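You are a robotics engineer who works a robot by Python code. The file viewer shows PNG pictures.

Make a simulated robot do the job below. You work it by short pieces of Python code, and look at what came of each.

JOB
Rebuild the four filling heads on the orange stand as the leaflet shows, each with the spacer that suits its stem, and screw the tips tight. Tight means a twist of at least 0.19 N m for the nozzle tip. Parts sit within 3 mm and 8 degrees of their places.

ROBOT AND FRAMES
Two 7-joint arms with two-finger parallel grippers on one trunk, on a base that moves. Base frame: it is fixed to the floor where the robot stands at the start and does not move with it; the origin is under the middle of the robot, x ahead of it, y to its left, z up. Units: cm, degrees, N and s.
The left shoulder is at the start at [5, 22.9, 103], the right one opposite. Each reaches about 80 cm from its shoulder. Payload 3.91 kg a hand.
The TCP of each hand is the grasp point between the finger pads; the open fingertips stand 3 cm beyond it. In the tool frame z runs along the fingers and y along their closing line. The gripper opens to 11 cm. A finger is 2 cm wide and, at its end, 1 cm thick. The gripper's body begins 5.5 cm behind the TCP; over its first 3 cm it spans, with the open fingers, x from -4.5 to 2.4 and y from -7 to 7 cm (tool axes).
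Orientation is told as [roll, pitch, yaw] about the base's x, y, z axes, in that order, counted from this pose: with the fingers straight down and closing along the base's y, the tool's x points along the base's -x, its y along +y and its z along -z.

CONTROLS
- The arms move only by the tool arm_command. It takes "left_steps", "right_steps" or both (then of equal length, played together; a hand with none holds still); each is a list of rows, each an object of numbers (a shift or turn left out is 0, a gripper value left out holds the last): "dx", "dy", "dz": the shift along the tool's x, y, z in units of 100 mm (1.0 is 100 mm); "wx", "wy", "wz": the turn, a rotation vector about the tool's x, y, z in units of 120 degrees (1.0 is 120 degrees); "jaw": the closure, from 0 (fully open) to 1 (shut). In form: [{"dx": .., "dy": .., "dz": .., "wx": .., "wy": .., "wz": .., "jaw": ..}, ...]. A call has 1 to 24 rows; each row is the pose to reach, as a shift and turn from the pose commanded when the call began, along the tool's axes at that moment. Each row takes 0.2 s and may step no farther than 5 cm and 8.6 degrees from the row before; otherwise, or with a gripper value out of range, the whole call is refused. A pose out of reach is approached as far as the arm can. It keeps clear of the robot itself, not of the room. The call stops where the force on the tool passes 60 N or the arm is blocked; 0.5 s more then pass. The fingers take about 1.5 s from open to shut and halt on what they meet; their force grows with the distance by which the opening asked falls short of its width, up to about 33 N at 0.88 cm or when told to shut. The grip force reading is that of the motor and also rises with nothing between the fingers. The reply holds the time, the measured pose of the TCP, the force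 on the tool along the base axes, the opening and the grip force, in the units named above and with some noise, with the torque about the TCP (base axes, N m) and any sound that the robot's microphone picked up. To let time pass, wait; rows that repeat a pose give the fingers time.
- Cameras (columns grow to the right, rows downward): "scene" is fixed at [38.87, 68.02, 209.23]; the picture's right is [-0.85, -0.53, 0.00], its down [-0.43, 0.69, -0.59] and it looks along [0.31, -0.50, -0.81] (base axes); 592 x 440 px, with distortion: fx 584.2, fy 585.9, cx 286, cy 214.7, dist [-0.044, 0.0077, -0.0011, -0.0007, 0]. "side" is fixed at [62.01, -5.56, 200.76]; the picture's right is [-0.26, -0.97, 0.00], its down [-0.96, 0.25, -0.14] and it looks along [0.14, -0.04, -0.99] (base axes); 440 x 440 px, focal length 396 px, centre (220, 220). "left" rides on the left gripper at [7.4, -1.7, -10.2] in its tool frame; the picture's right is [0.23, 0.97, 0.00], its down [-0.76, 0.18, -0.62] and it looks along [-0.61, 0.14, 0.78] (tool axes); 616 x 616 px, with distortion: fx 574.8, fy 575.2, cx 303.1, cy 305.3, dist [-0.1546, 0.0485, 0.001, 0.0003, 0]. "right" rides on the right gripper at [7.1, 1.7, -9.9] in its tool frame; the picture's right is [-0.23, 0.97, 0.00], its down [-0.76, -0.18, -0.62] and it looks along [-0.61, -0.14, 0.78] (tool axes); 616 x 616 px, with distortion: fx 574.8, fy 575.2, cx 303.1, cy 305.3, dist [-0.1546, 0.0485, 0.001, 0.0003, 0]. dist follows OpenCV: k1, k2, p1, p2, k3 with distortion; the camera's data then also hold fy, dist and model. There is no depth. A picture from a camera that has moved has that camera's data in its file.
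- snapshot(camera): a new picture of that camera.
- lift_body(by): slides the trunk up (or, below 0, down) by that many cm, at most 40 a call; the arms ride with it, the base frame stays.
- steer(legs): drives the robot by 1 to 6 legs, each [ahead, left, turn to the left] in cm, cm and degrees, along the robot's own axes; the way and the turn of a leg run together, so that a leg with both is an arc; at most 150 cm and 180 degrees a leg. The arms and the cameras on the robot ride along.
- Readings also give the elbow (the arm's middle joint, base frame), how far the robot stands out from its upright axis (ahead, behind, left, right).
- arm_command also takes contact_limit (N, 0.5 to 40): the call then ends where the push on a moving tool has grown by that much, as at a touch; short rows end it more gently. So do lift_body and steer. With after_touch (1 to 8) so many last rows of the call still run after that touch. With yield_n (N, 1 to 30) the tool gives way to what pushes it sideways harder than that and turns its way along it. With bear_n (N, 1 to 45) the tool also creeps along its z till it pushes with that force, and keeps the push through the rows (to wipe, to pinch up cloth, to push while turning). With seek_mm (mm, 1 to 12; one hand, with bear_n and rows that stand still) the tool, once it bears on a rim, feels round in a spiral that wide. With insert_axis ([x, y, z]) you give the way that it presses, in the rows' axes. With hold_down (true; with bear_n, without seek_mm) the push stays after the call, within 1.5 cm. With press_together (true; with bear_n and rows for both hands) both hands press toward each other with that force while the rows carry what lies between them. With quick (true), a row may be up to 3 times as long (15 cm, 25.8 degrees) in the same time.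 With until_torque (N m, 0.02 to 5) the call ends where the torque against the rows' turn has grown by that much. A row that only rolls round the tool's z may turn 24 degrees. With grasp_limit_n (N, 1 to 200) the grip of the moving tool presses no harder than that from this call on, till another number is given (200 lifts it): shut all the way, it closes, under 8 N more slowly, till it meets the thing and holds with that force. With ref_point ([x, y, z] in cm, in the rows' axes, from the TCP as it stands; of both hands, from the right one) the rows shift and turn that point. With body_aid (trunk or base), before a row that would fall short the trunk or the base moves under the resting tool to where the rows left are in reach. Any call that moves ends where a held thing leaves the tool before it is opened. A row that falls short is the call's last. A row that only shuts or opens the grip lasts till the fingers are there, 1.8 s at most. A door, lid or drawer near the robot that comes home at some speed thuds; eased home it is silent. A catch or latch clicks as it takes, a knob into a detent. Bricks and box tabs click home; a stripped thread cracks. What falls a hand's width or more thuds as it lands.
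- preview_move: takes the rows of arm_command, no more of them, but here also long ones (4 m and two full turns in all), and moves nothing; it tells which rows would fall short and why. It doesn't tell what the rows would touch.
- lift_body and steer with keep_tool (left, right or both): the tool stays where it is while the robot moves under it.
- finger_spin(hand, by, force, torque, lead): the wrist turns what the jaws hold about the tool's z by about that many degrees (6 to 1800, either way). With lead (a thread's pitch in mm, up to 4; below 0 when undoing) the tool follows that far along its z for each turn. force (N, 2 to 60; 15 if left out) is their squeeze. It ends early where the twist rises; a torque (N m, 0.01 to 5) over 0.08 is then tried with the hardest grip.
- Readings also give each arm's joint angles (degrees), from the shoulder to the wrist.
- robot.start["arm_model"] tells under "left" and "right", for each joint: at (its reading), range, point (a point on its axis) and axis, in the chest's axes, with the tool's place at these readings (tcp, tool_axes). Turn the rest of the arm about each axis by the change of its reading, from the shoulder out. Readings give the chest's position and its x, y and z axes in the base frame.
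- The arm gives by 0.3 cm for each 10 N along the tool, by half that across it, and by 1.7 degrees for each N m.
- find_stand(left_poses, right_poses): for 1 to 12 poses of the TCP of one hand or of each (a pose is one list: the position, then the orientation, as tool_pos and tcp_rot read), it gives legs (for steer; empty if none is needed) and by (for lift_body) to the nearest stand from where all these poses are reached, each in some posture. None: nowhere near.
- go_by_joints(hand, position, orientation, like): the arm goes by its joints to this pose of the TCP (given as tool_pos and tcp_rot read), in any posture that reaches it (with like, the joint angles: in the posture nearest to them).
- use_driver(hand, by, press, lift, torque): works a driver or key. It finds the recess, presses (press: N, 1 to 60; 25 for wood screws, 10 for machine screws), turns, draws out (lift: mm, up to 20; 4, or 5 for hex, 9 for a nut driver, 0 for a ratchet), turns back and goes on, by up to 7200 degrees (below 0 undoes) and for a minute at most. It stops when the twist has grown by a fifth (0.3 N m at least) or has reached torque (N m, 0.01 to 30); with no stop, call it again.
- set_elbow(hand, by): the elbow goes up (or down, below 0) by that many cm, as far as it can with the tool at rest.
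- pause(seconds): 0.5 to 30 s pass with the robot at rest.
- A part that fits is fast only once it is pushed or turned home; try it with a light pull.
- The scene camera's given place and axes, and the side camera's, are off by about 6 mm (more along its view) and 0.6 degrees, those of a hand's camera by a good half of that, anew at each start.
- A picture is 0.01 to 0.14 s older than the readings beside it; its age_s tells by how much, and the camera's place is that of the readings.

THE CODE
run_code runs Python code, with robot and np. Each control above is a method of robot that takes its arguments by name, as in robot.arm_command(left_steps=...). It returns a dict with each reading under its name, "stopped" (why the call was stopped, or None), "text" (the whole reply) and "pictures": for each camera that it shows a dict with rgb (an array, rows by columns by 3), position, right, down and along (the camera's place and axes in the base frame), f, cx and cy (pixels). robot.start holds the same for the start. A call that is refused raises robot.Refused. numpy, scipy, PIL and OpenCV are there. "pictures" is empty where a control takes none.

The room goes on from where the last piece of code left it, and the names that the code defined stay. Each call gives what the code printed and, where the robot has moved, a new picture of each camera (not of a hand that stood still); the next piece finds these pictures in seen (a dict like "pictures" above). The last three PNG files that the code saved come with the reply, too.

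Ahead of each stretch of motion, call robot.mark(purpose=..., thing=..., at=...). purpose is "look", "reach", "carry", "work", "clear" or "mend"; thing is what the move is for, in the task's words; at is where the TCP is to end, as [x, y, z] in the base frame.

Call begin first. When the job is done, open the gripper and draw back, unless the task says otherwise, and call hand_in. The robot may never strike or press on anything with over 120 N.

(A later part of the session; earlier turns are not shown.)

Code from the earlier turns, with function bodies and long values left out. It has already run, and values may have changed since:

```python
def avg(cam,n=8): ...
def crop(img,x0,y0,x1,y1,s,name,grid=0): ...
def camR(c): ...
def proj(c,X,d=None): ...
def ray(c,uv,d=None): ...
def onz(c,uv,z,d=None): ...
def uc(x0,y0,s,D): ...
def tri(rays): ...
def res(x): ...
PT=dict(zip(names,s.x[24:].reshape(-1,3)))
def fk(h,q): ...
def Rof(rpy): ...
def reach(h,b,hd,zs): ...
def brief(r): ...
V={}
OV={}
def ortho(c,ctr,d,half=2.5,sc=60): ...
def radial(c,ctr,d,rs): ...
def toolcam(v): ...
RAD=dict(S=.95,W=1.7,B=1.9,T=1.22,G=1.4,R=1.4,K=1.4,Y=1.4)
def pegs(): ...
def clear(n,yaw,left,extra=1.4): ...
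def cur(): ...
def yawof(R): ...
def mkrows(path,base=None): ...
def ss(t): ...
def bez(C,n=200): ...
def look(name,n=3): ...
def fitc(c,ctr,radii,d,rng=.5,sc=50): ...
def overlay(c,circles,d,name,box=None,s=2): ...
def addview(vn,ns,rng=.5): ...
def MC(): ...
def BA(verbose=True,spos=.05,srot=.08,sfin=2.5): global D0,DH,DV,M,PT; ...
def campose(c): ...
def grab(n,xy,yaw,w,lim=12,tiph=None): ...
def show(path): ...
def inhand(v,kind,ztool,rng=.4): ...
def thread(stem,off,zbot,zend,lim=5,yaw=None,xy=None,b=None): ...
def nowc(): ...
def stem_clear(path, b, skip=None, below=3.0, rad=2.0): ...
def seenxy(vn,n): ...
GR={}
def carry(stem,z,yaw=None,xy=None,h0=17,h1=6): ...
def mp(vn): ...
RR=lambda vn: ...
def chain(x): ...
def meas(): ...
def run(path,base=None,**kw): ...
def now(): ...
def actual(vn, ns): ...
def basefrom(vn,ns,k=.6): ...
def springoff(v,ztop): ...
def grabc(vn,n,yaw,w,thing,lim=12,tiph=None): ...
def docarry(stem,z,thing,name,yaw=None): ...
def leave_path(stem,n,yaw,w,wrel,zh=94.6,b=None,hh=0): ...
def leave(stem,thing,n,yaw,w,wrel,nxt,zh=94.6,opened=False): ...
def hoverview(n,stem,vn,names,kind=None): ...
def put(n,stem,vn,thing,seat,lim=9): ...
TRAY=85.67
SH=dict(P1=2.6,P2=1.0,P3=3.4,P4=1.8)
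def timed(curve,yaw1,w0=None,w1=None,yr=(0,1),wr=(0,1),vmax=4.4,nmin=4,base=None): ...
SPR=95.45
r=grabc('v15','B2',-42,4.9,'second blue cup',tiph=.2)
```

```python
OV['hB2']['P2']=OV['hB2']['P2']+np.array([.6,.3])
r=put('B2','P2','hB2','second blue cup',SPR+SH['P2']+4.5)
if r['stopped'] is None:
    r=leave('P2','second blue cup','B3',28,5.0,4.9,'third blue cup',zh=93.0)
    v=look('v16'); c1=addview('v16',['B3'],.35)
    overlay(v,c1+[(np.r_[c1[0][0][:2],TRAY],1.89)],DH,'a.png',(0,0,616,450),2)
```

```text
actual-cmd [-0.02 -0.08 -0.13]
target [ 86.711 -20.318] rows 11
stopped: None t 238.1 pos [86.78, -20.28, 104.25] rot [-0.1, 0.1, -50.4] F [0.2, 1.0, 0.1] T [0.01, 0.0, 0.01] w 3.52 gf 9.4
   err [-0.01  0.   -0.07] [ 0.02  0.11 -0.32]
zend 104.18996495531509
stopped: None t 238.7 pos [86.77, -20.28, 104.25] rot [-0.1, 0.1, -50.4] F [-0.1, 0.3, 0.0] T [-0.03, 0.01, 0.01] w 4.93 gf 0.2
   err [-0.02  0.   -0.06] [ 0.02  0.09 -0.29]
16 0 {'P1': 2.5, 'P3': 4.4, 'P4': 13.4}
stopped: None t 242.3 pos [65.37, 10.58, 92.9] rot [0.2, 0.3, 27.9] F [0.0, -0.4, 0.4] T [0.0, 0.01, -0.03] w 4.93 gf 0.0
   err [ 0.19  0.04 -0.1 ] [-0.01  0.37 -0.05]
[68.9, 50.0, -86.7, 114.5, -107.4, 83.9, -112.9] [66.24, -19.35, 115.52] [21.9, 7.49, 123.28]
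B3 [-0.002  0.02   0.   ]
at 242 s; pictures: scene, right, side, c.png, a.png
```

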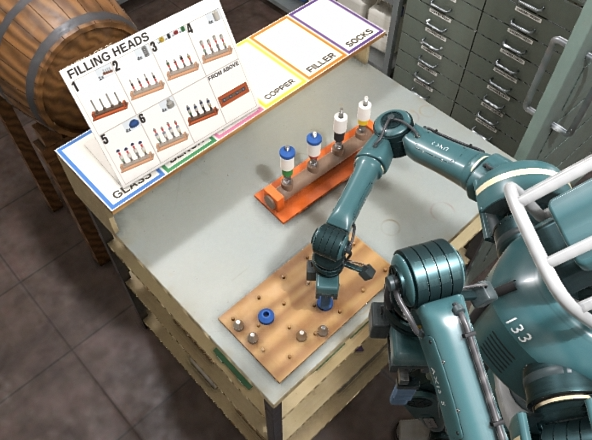

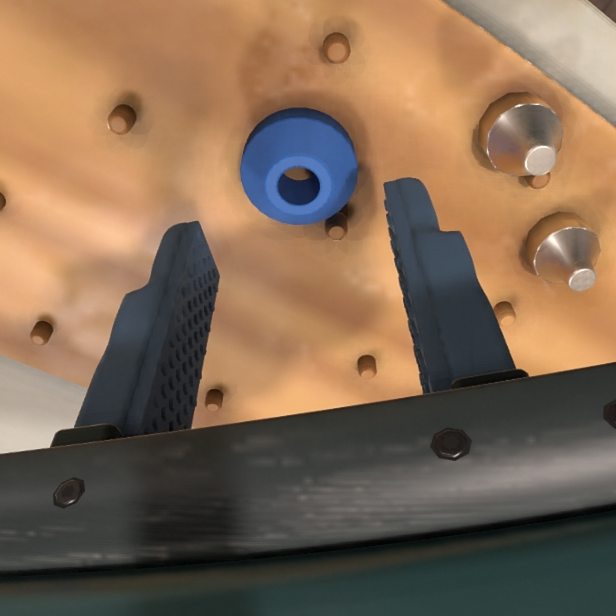

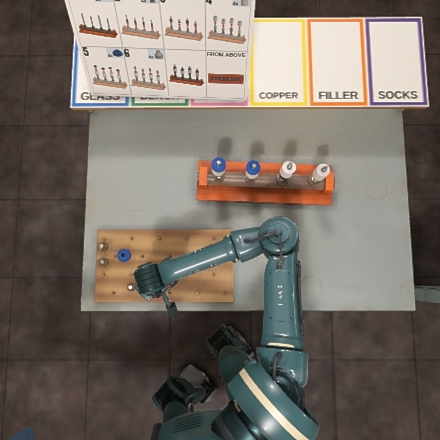

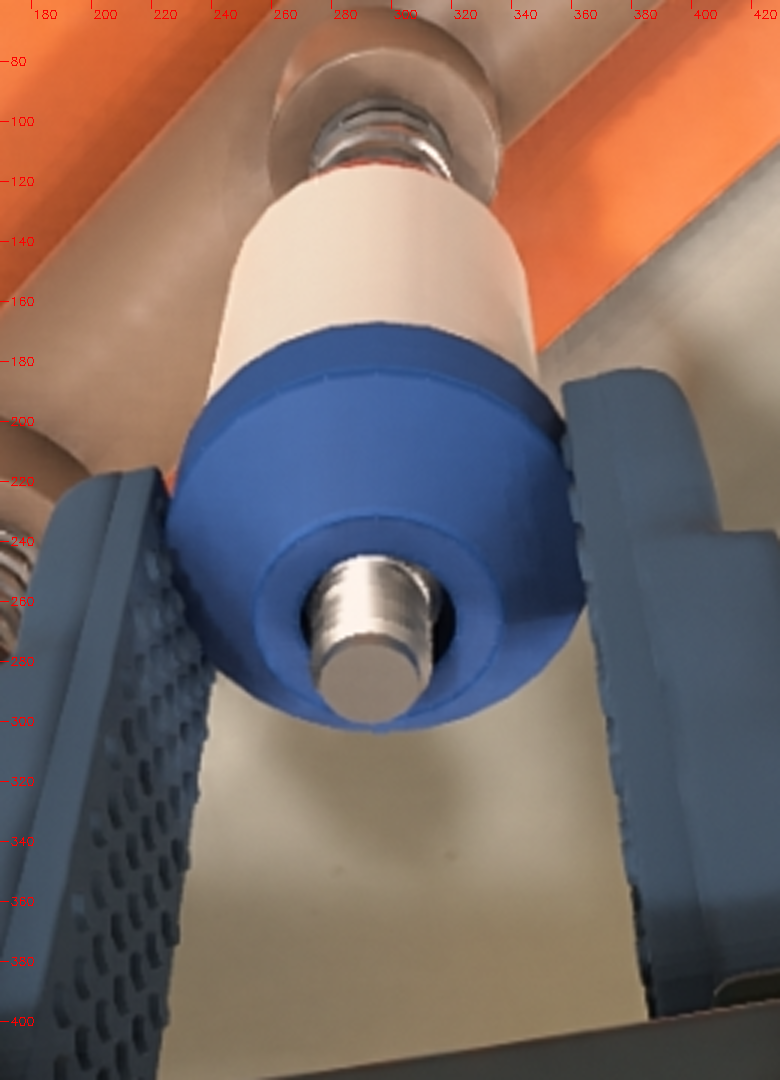

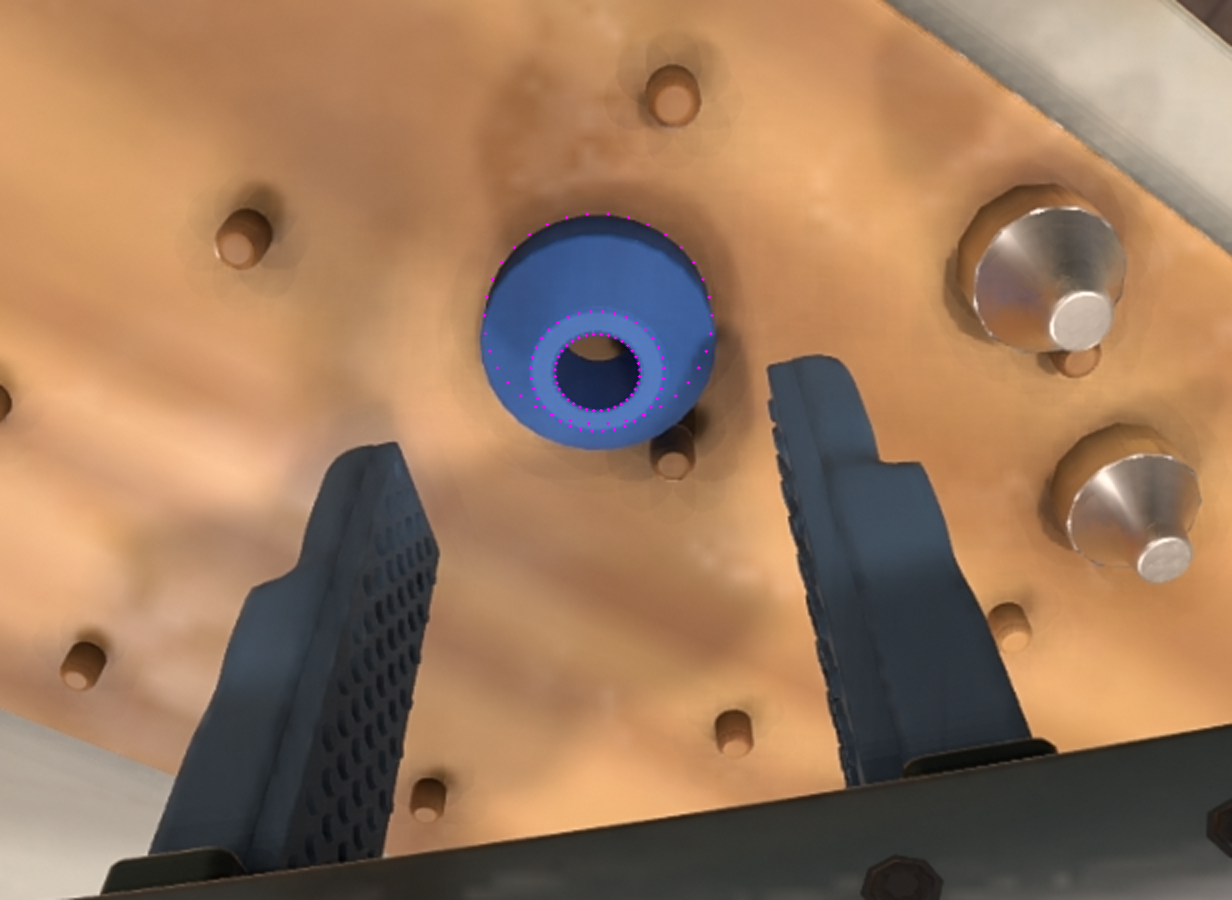

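```python
addview('v16',['T3','T4'],.3)
r=grabc('v16','B3',28,5.0,'third blue cup',tiph=.22)
if r['stopped'] is None and 3.35<r['right_grip_width']<4.0:
    v=docarry('P3',PT['P3'][2]+GR['B3']['zbot']+5.1,'third blue cup','hB3')
    if v is not None: hoverview('B3','P3','hB3',['P3'])
```

```text
T3 [-0.012 -0.036  0.   ]
T4 [0.011 0.004 0.   ]
   actual-cmd [ 0.2   0.01 -0.05]
stopped: None t 244.9 pos [65.27, 10.62, 89.05] rot [0.1, 0.0, 27.9] F [0.6, -0.1, 0.1] T [-0.03, -0.03, 0.01] w 3.72 gf 10.1
   err [0.09 0.08 0.07] [ 0.1   0.   -0.05]
aim [65.242 10.532 88.89 ] got [65.206 10.606 88.993]
{'ztop': np.float64(1.475622236887773), 'zbot': np.float64(3.2889614697681537)}
17 0 {'P1': 9.1, 'P2': 5.7, 'P4': 5.8}
stopped: None t 248.8 pos [84.01, -28.94, 114.62] rot [0.0, 0.2, -50.0] F [0.4, 0.2, 0.3] T [-0.02, -0.03, 0.03] w 3.73 gf 9.7
   err [ 0.02 -0.09  0.17] [0.13 0.17 0.06]
[85.9, 86.6, -65.5, 73.4, -96.2, 109.6, -114.3] [55.89, -34.62, 123.82] [21.79, 7.44, 123.26]
P3 [-0.002  0.033  0.   ]
in hand [-0.01   0.03   1.476]
at 249 s; pictures: scene, right, side, a.png, b.png
```

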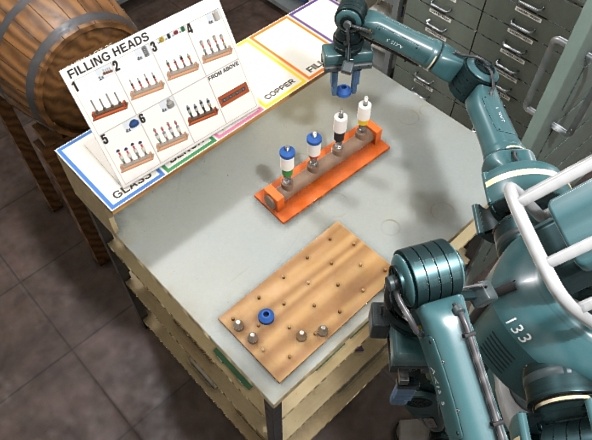

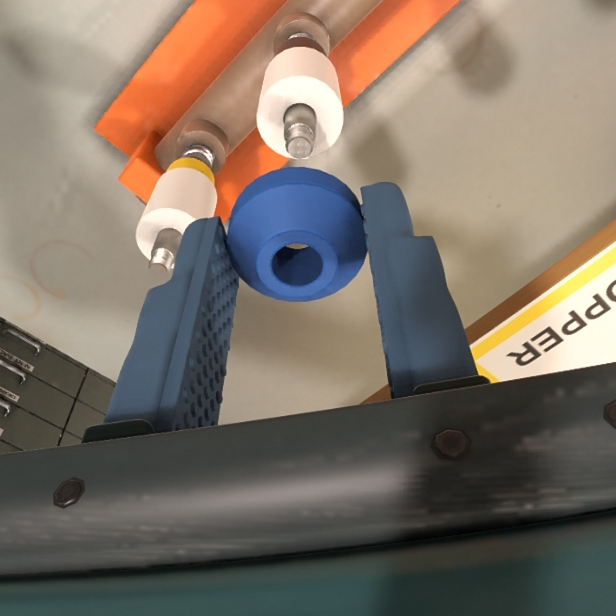

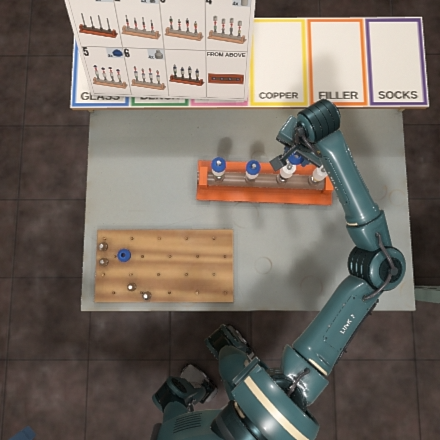

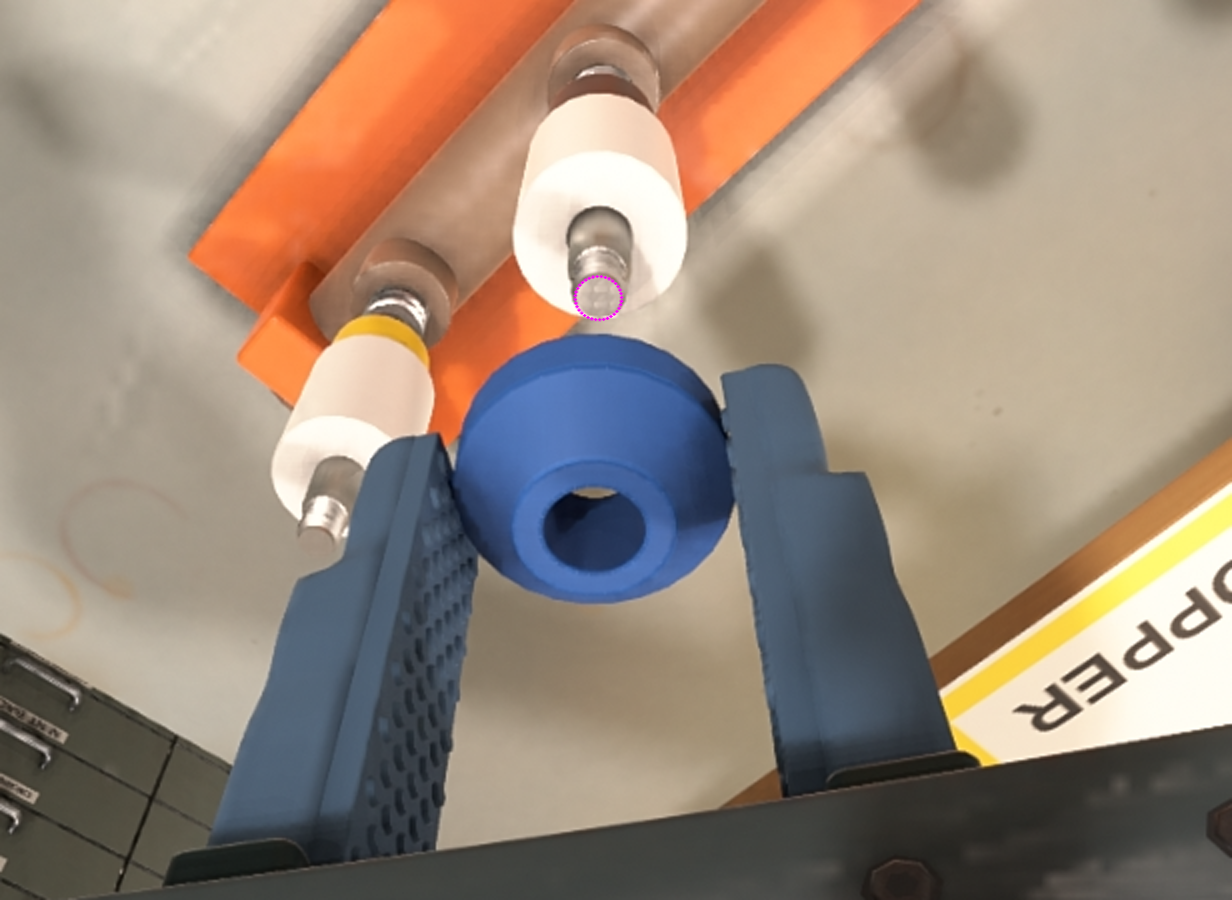

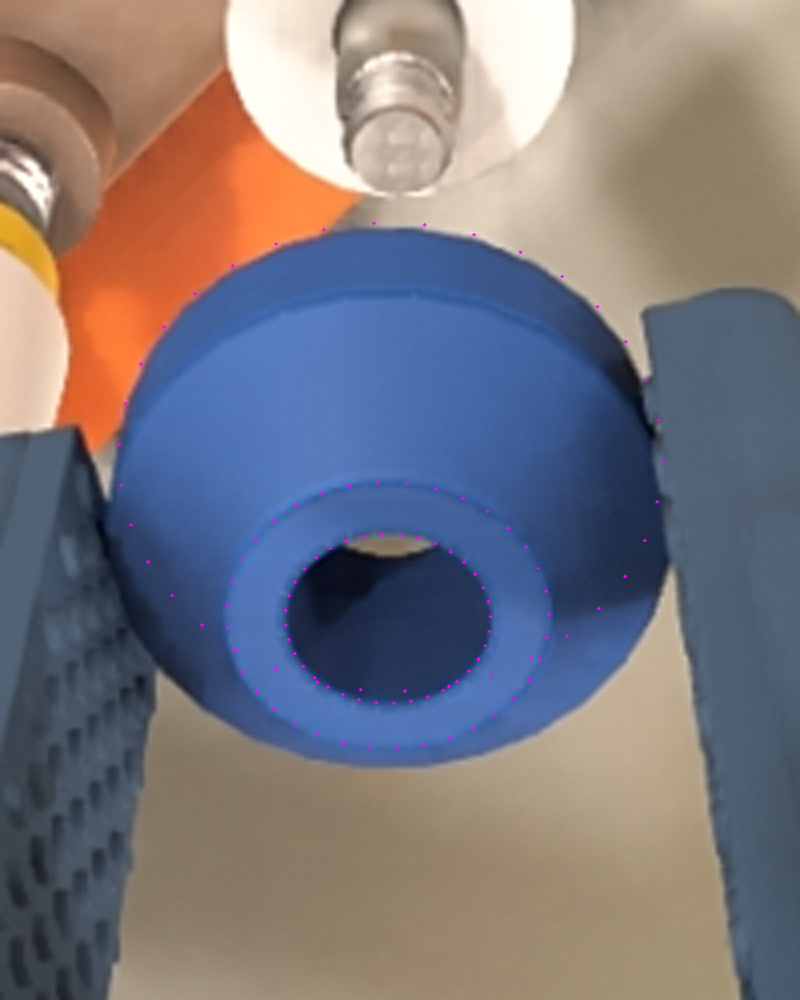

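```python
r=put('B3','P3','hB3','third blue cup',SPR+SH['P3']+4.5)
if r['stopped'] is None:
    r=leave('P3','third blue cup','B4',-78,5.0,5.0,'fourth blue cup',zh=93.0)
    v=look('v17'); c1=addview('v17',['B4'],.35)
    overlay(v,c1+[(np.r_[c1[0][0][:2],TRAY],1.89)],DH,'a.png',(0,0,616,450),2)
```

```text
actual-cmd [ 0.02 -0.09  0.16]
target [ 83.965 -28.847] rows 11
stopped: None t 252.7 pos [83.99, -28.7, 106.87] rot [0.0, 0.2, -50.0] F [0.3, -1.5, 1.7] T [0.01, -0.05, -0.02] w 3.73 gf 10.0
   err [-0.02  0.03  0.23] [0.11 0.08 0.01]
zend 106.73896146976816
stopped: None t 253.2 pos [83.97, -28.67, 106.67] rot [0.0, 0.2, -50.0] F [0.0, 0.3, -0.6] T [-0.02, 0.0, 0.0] w 5.02 gf 0.1
   err [0.01 0.09 0.01] [0.1  0.07 0.05]
18 0 {'P1': 3.8, 'P2': 3.5, 'P4': 4.4}
stopped: None t 257.2 pos [75.19, 20.71, 93.02] rot [0.1, -0.2, -77.9] F [-0.1, 0.5, -0.4] T [0.01, -0.01, 0.0] w 5.02 gf 0.1
   err [ 0.19 -0.05 -0.07] [-0.24 -0.18  0.08]
[69.1, 28.8, -78.1, 78.7, -108.4, 88.1, -23.8] [67.15, -8.04, 113.52] [21.79, 7.43, 123.24]
B4 [ 0.039 -0.086  0.   ]
at 257 s; pictures: scene, right, side, c.png, a.png
```

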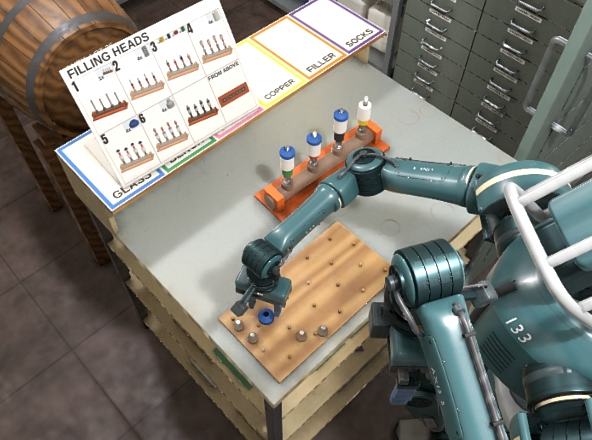

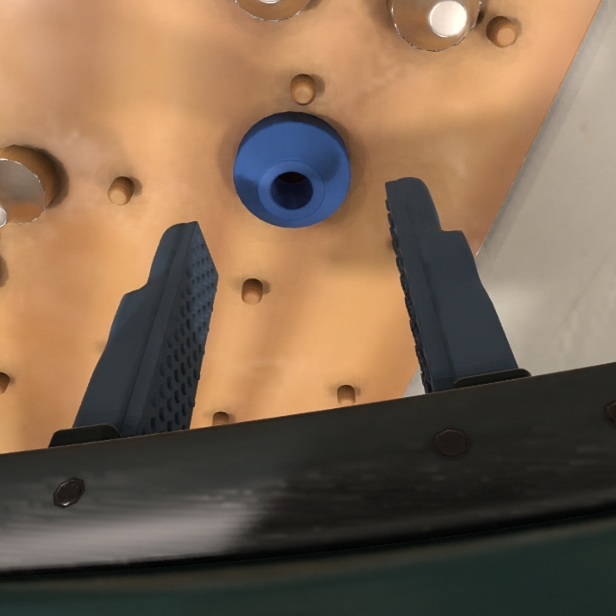

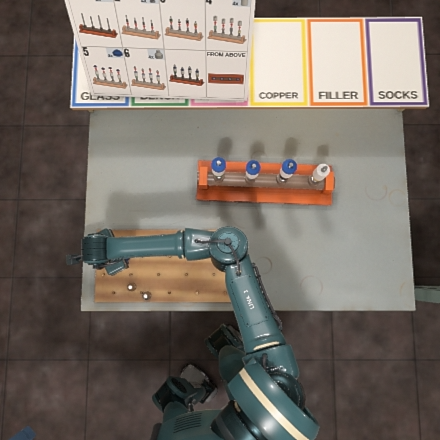

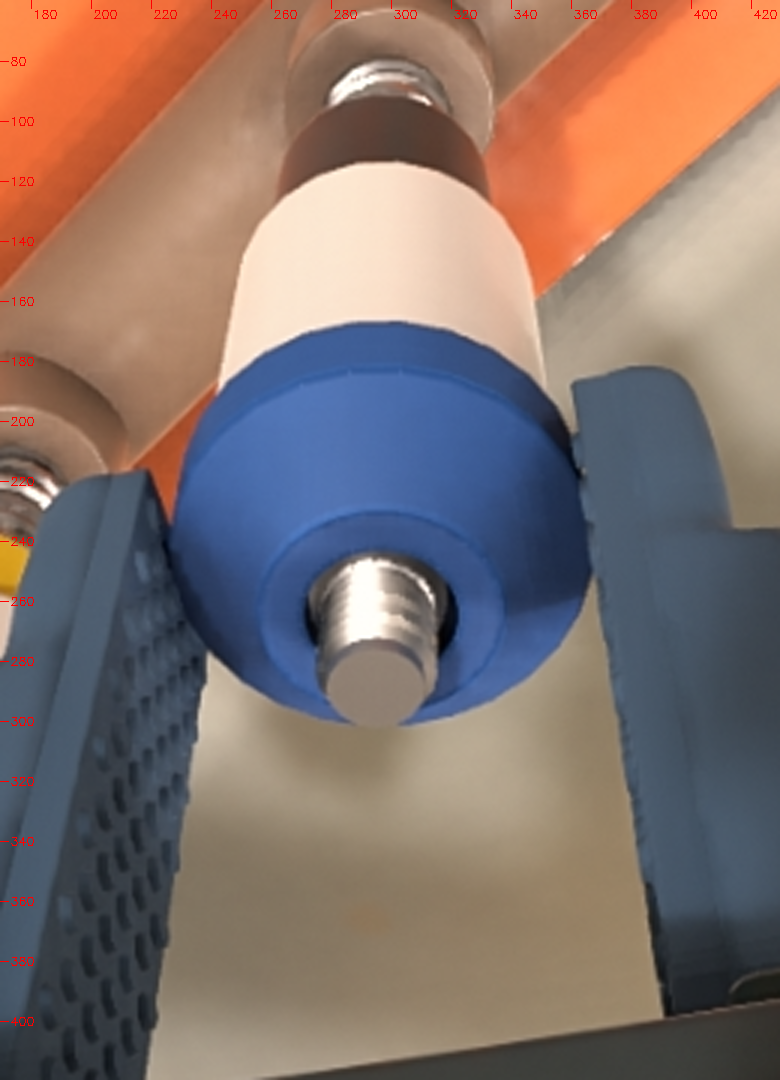

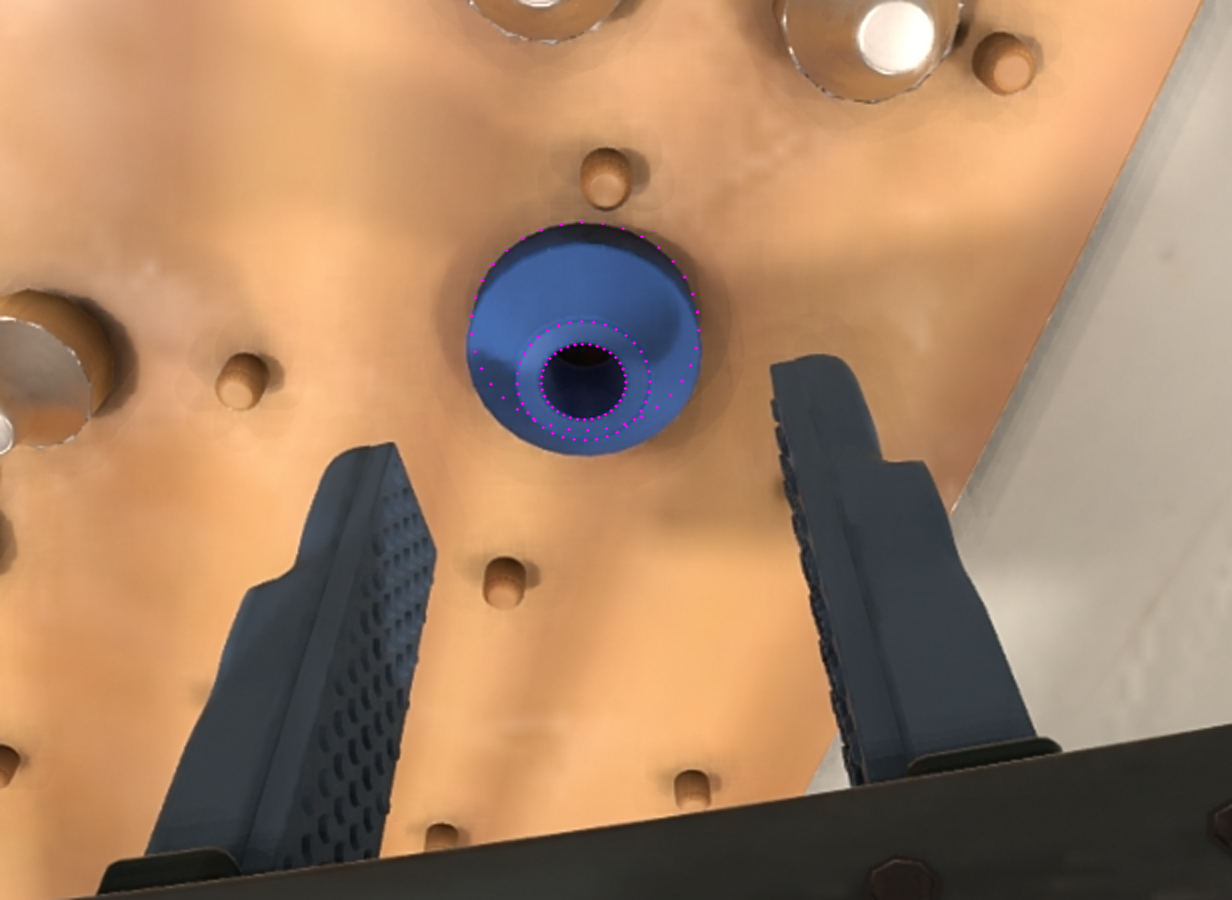

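```python
addview('v17',['T1'],.3)
r=grabc('v17','B4',-78,5.0,'fourth blue cup',tiph=.22)
if r['stopped'] is None and 3.35<r['right_grip_width']<4.0:
    v=docarry('P4',PT['P4'][2]+GR['B4']['zbot']+5.1,'fourth blue cup','hB4')
    if v is not None: hoverview('B4','P4','hB4',['P4'])
v=V['v16']; cc=[]
for n in ('T3','T4'):
    q=onz(v,OV['v16'][n],PT[n][2],DH); cc+=[(q,.47),(np.r_[q[:2],TRAY],1.3),(np.r_[q[:2],TRAY+1.0],1.3)]
overlay(v,cc,DH,'c.png',(460,80,616,300),5); print(PT['T3'])
```

```text
T1 [-0.005 -0.102  0.   ]
   actual-cmd [ 0.14 -0.01 -0.06]
stopped: None t 260.0 pos [74.9, 20.73, 88.93] rot [0.0, 0.0, -77.9] F [0.1, 0.2, 0.3] T [0.02, 0.0, 0.02] w 3.68 gf 10.0
   err [ 0.05  0.05 -0.04] [0.05 0.04 0.09]
aim [74.993 20.681 88.89 ] got [74.959 20.739 88.887]
{'ztop': np.float64(1.4013042989411701), 'zbot': np.float64(3.2181815232557653)}
21 0 {'P1': 7.7, 'P2': 6.7, 'P3': 3.8}
stopped: None t 264.6 pos [81.15, -37.32, 112.77] rot [0.1, -0.2, -50.0] F [0.2, 0.2, -0.5] T [-0.01, -0.01, 0.02] w 3.68 gf 9.7
   err [-0.07  0.01 -0.05] [-0.06 -0.26  0.04]
[75.8, 96.3, -61.4, 70.4, -93.5, 103.9, -126.0] [51.84, -37.31, 124.67] [21.8, 7.44, 123.23]
P4 [ 0.157 -0.112  0.   ]
in hand [0.006 0.009 1.401]
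[65.602 20.583 88.248]
at 265 s; pictures: scene, right, side, a.png, b.png, c.png
```

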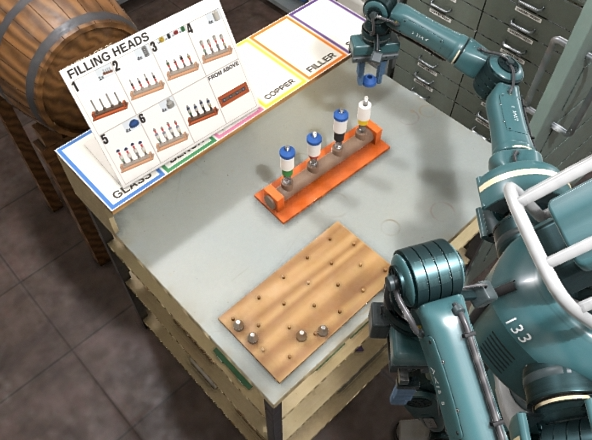

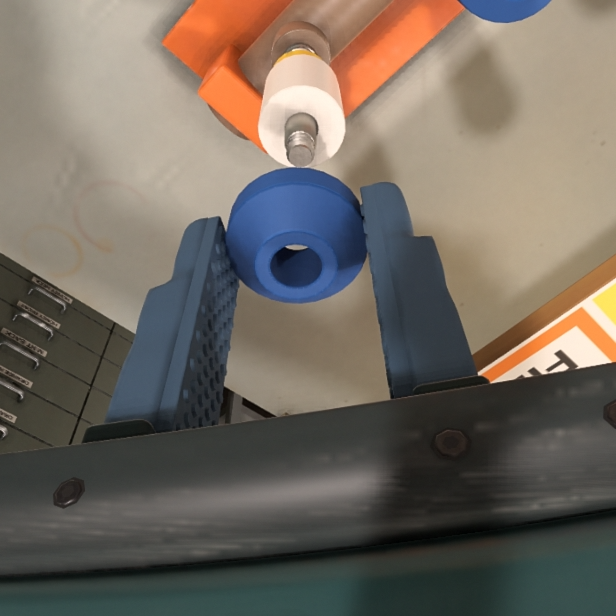

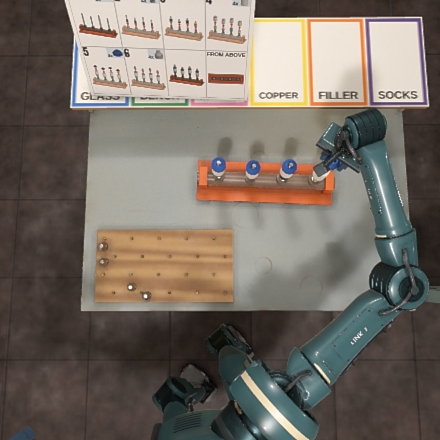

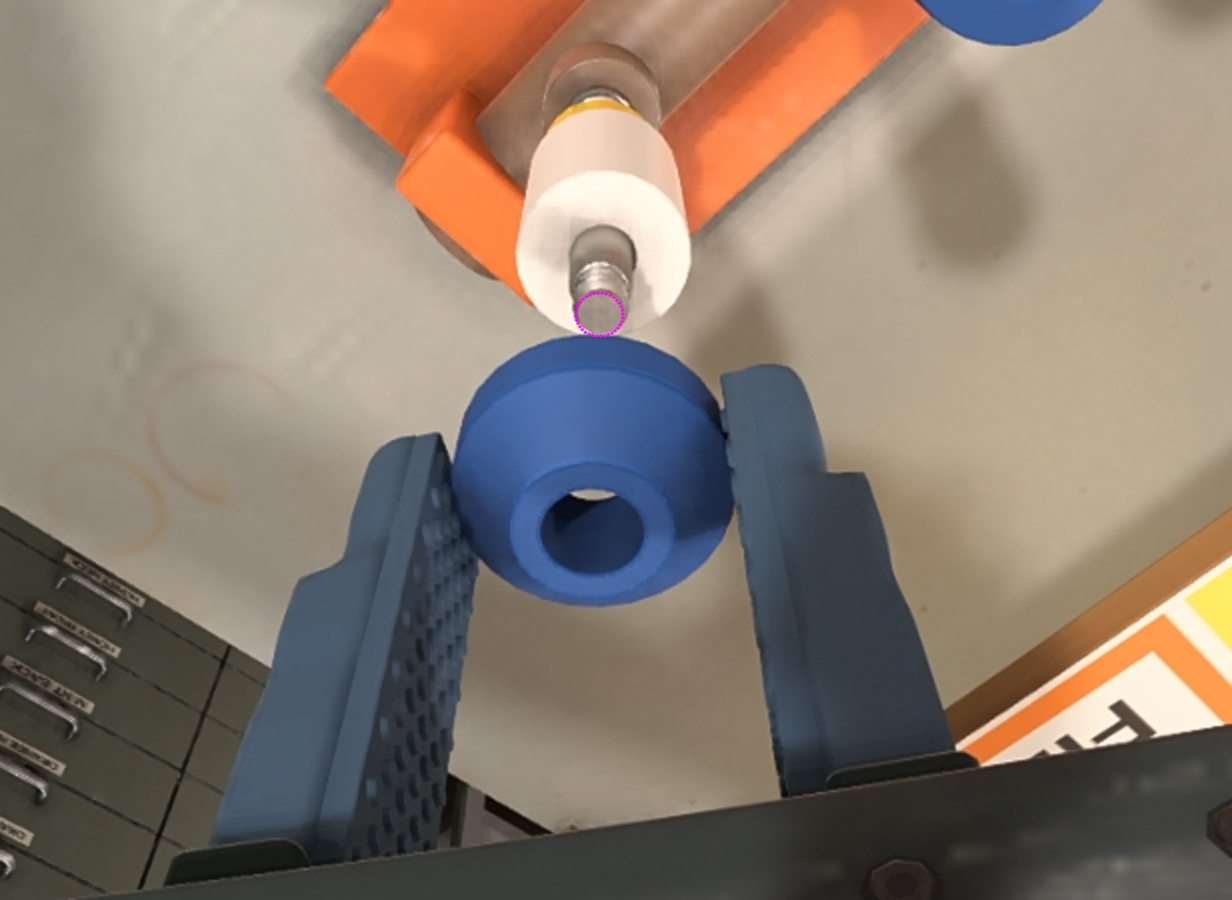

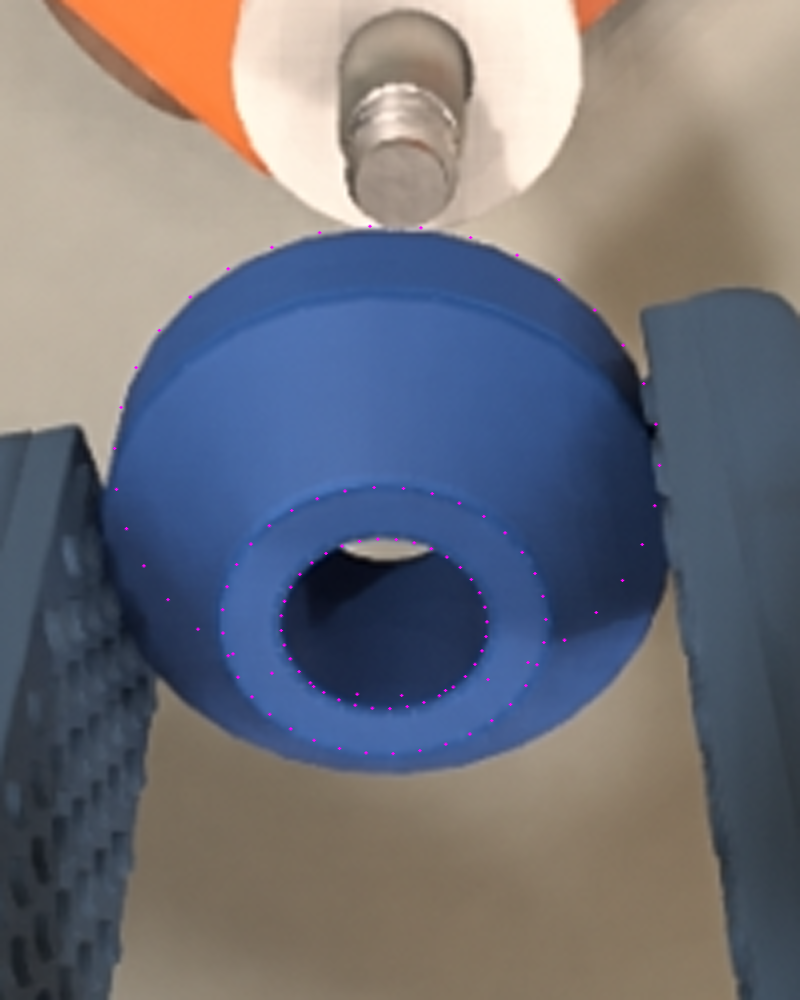

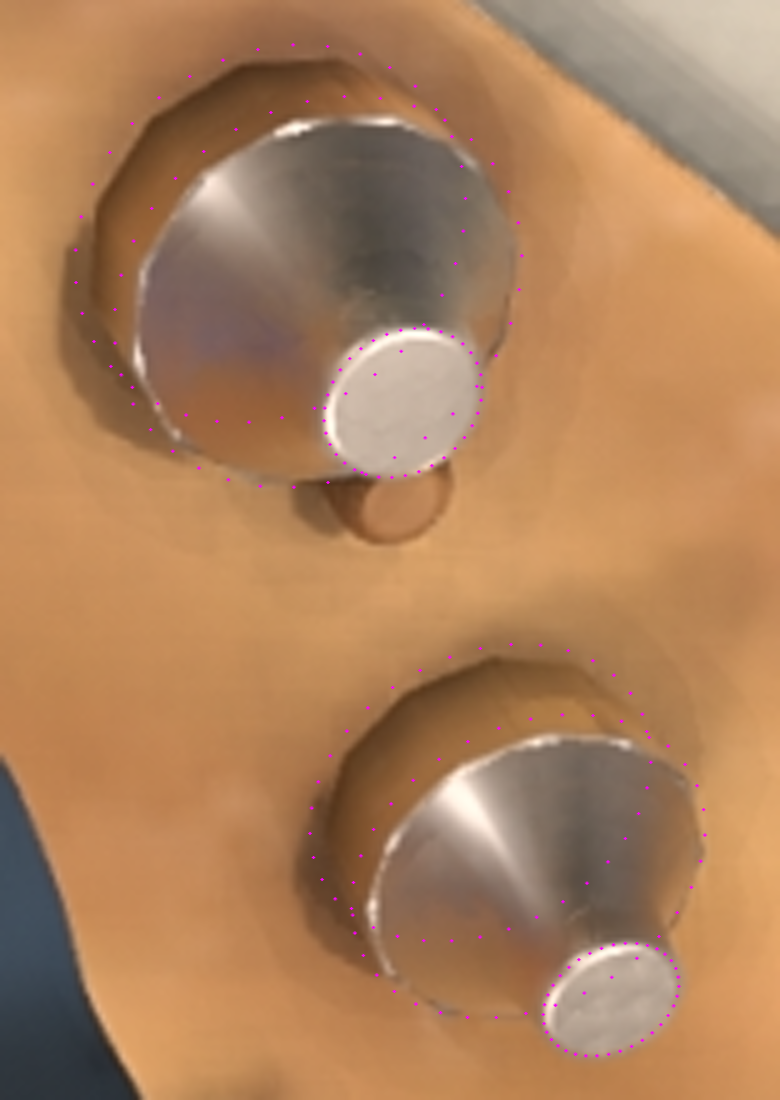

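```python
r=put('B4','P4','hB4','fourth blue cup',SPR+SH['P4']+4.5)
if r['stopped'] is None:
    r=leave('P4','fourth blue cup','T3',20,3.7,5.0,'first nozzle tip',zh=93.0)
    v=look('v18'); c1=addview('v18',['T3'],.35)
    overlay(v,c1+[(np.r_[c1[0][0][:2],TRAY],1.22),(np.r_[c1[0][0][:2],TRAY+1.15],1.22)],DH,'a.png',(0,0,616,450),2)
    sc=avg('scene',6); crop(sc['rgb'],245,85,400,230,6,'b.png')
```

```text
actual-cmd [-0.13  0.05 -0.06]
target [ 81.295 -37.415] rows 11
stopped: None t 268.4 pos [81.38, -37.34, 105.18] rot [0.2, -0.2, -50.0] F [0.4, -0.5, 0.6] T [0.01, 0.01, -0.01] w 3.68 gf 9.5
   err [0.06 0.05 0.09] [-0.03 -0.29  0.03]
zend 105.06818152325576
stopped: None t 268.9 pos [81.37, -37.34, 105.18] rot [0.2, -0.2, -50.0] F [0.5, 0.4, -0.3] T [-0.02, -0.07, -0.04] w 4.97 gf 0.0
   err [0.05 0.04 0.08] [-0.02 -0.25  0.02]
21 4.5 {'P1': 9.9, 'P2': 7.6, 'P3': 2.6}
stopped: None t 273.5 pos [65.67, 20.6, 92.98] rot [0.0, -0.1, 20.1] F [0.2, 0.4, -0.6] T [-0.02, -0.02, 0.01] w 3.74 gf 0.0
   err [ 0.11  0.03 -0.08] [-0.   -0.13  0.09]
[68.4, 31.0, -83.1, 98.2, -109.0, 88.2, -103.7] [66.9, -9.37, 113.43] [21.91, 7.52, 123.45]
T3 [0.031 0.012 0.   ]
at 274 s; pictures: scene, right, side, c.png, a.png, b.png
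```

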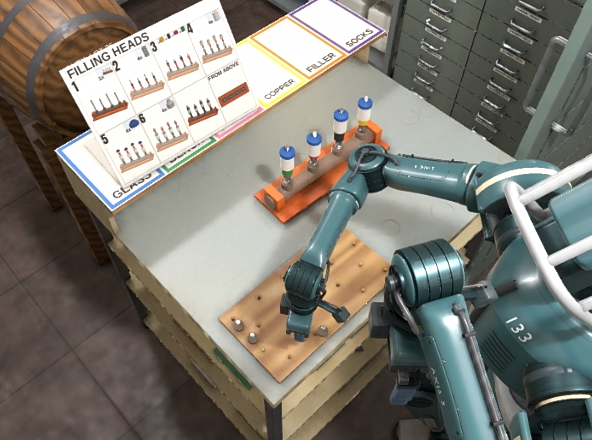

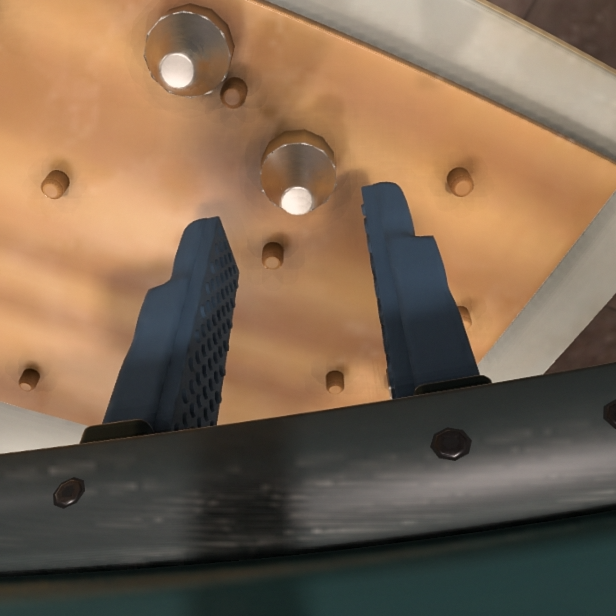

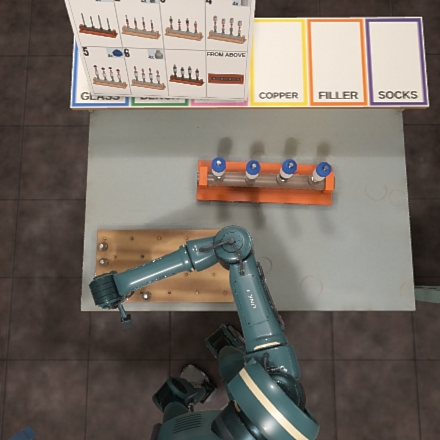

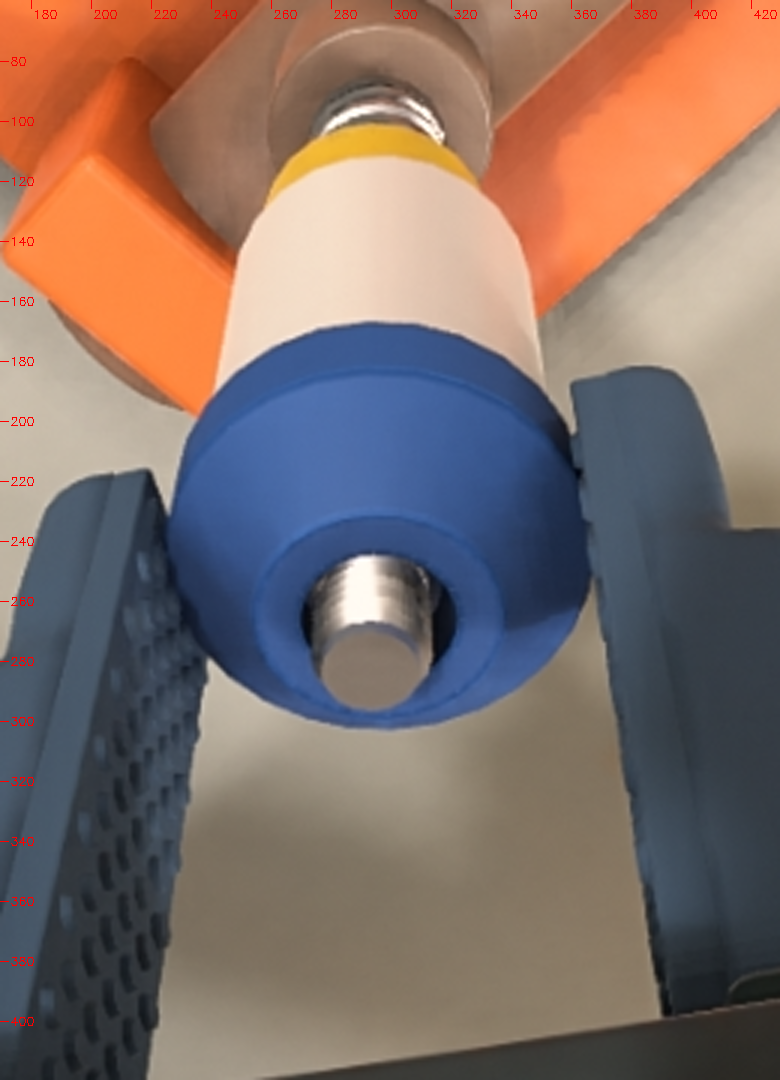

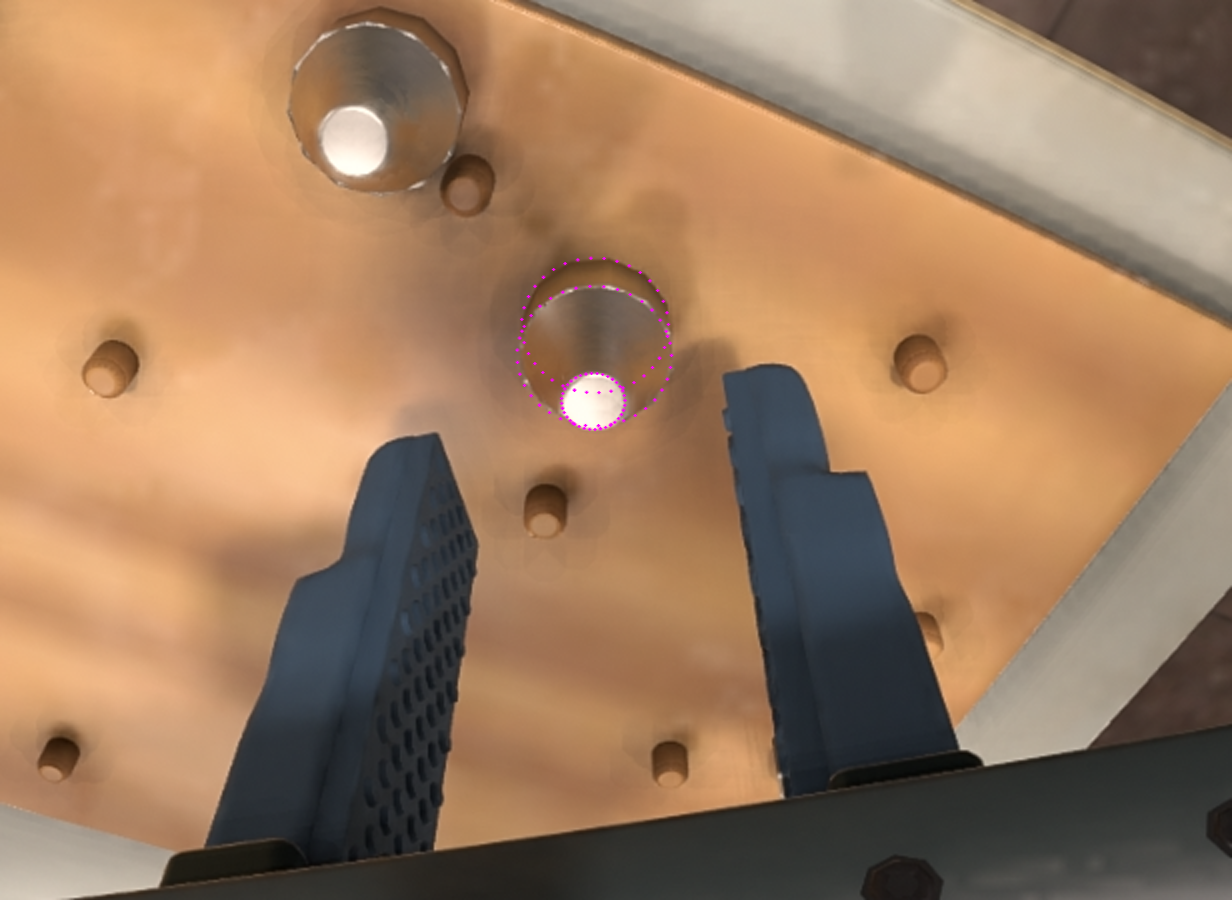

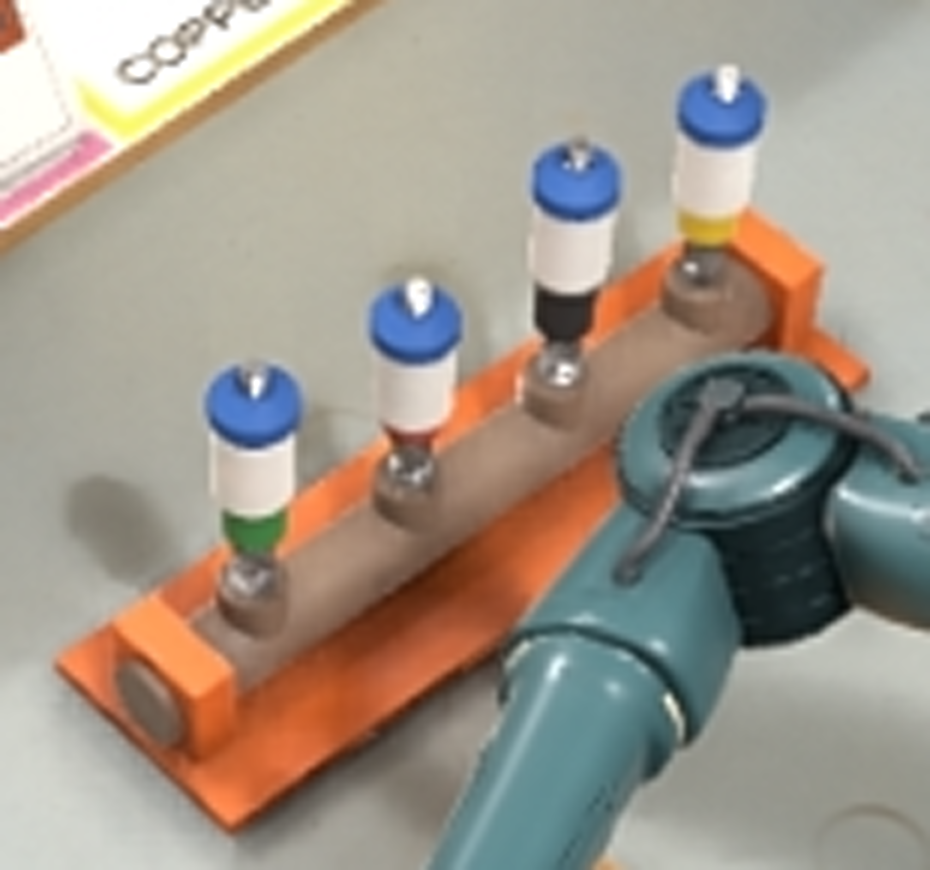

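```python
addview('v18',['T4'],.3)
r=grabc('v18','T3',20,3.7,'first nozzle tip',lim=20,tiph=.24)
if r['stopped'] is None and 2.0<r['right_grip_width']<2.6:
    v=docarry('P1',PT['P1'][2]+GR['T3']['zbot']+3.4,'first nozzle tip','hT3',yaw=-5)
    if v is not None: hoverview('T3','P1','hT3',['P1'])
```

```text
T4 [0.024 0.037 0.   ]
   actual-cmd [ 0.09  0.02 -0.07]
stopped: None t 275.6 pos [65.55, 20.65, 88.97] rot [0.0, -0.1, 20.1] F [-0.4, -0.7, -0.2] T [0.0, 0.01, -0.04] w 2.4 gf 18.9
   err [0.01 0.14 0.07] [ 0.06 -0.11  0.09]
aim [65.602 20.583 88.91 ] got [65.555 20.718 89.023]
{'ztop': np.float64(0.7376919248569465), 'zbot': np.float64(3.315581391523395)}
17 0 {'P2': 5.8, 'P3': 14.8, 'P4': 23.7}
stopped: None t 279.4 pos [89.37, -11.75, 111.98] rot [-0.1, 0.4, -5.0] F [-0.4, -0.1, -0.7] T [-0.02, -0.05, 0.01] w 2.4 gf 17.9
   err [ 0.01 -0.09 -0.08] [-0.03  0.39 -0.02]
[88.7, 65.0, -72.7, 69.4, -96.1, 105.2, -141.5] [63.79, -25.97, 123.7] [21.83, 7.36, 123.37]
P1 [0.089 0.025 0.   ]
in hand [-0.034  0.038  0.738]
at 279 s; pictures: scene, right, side, a.png, b.png
```

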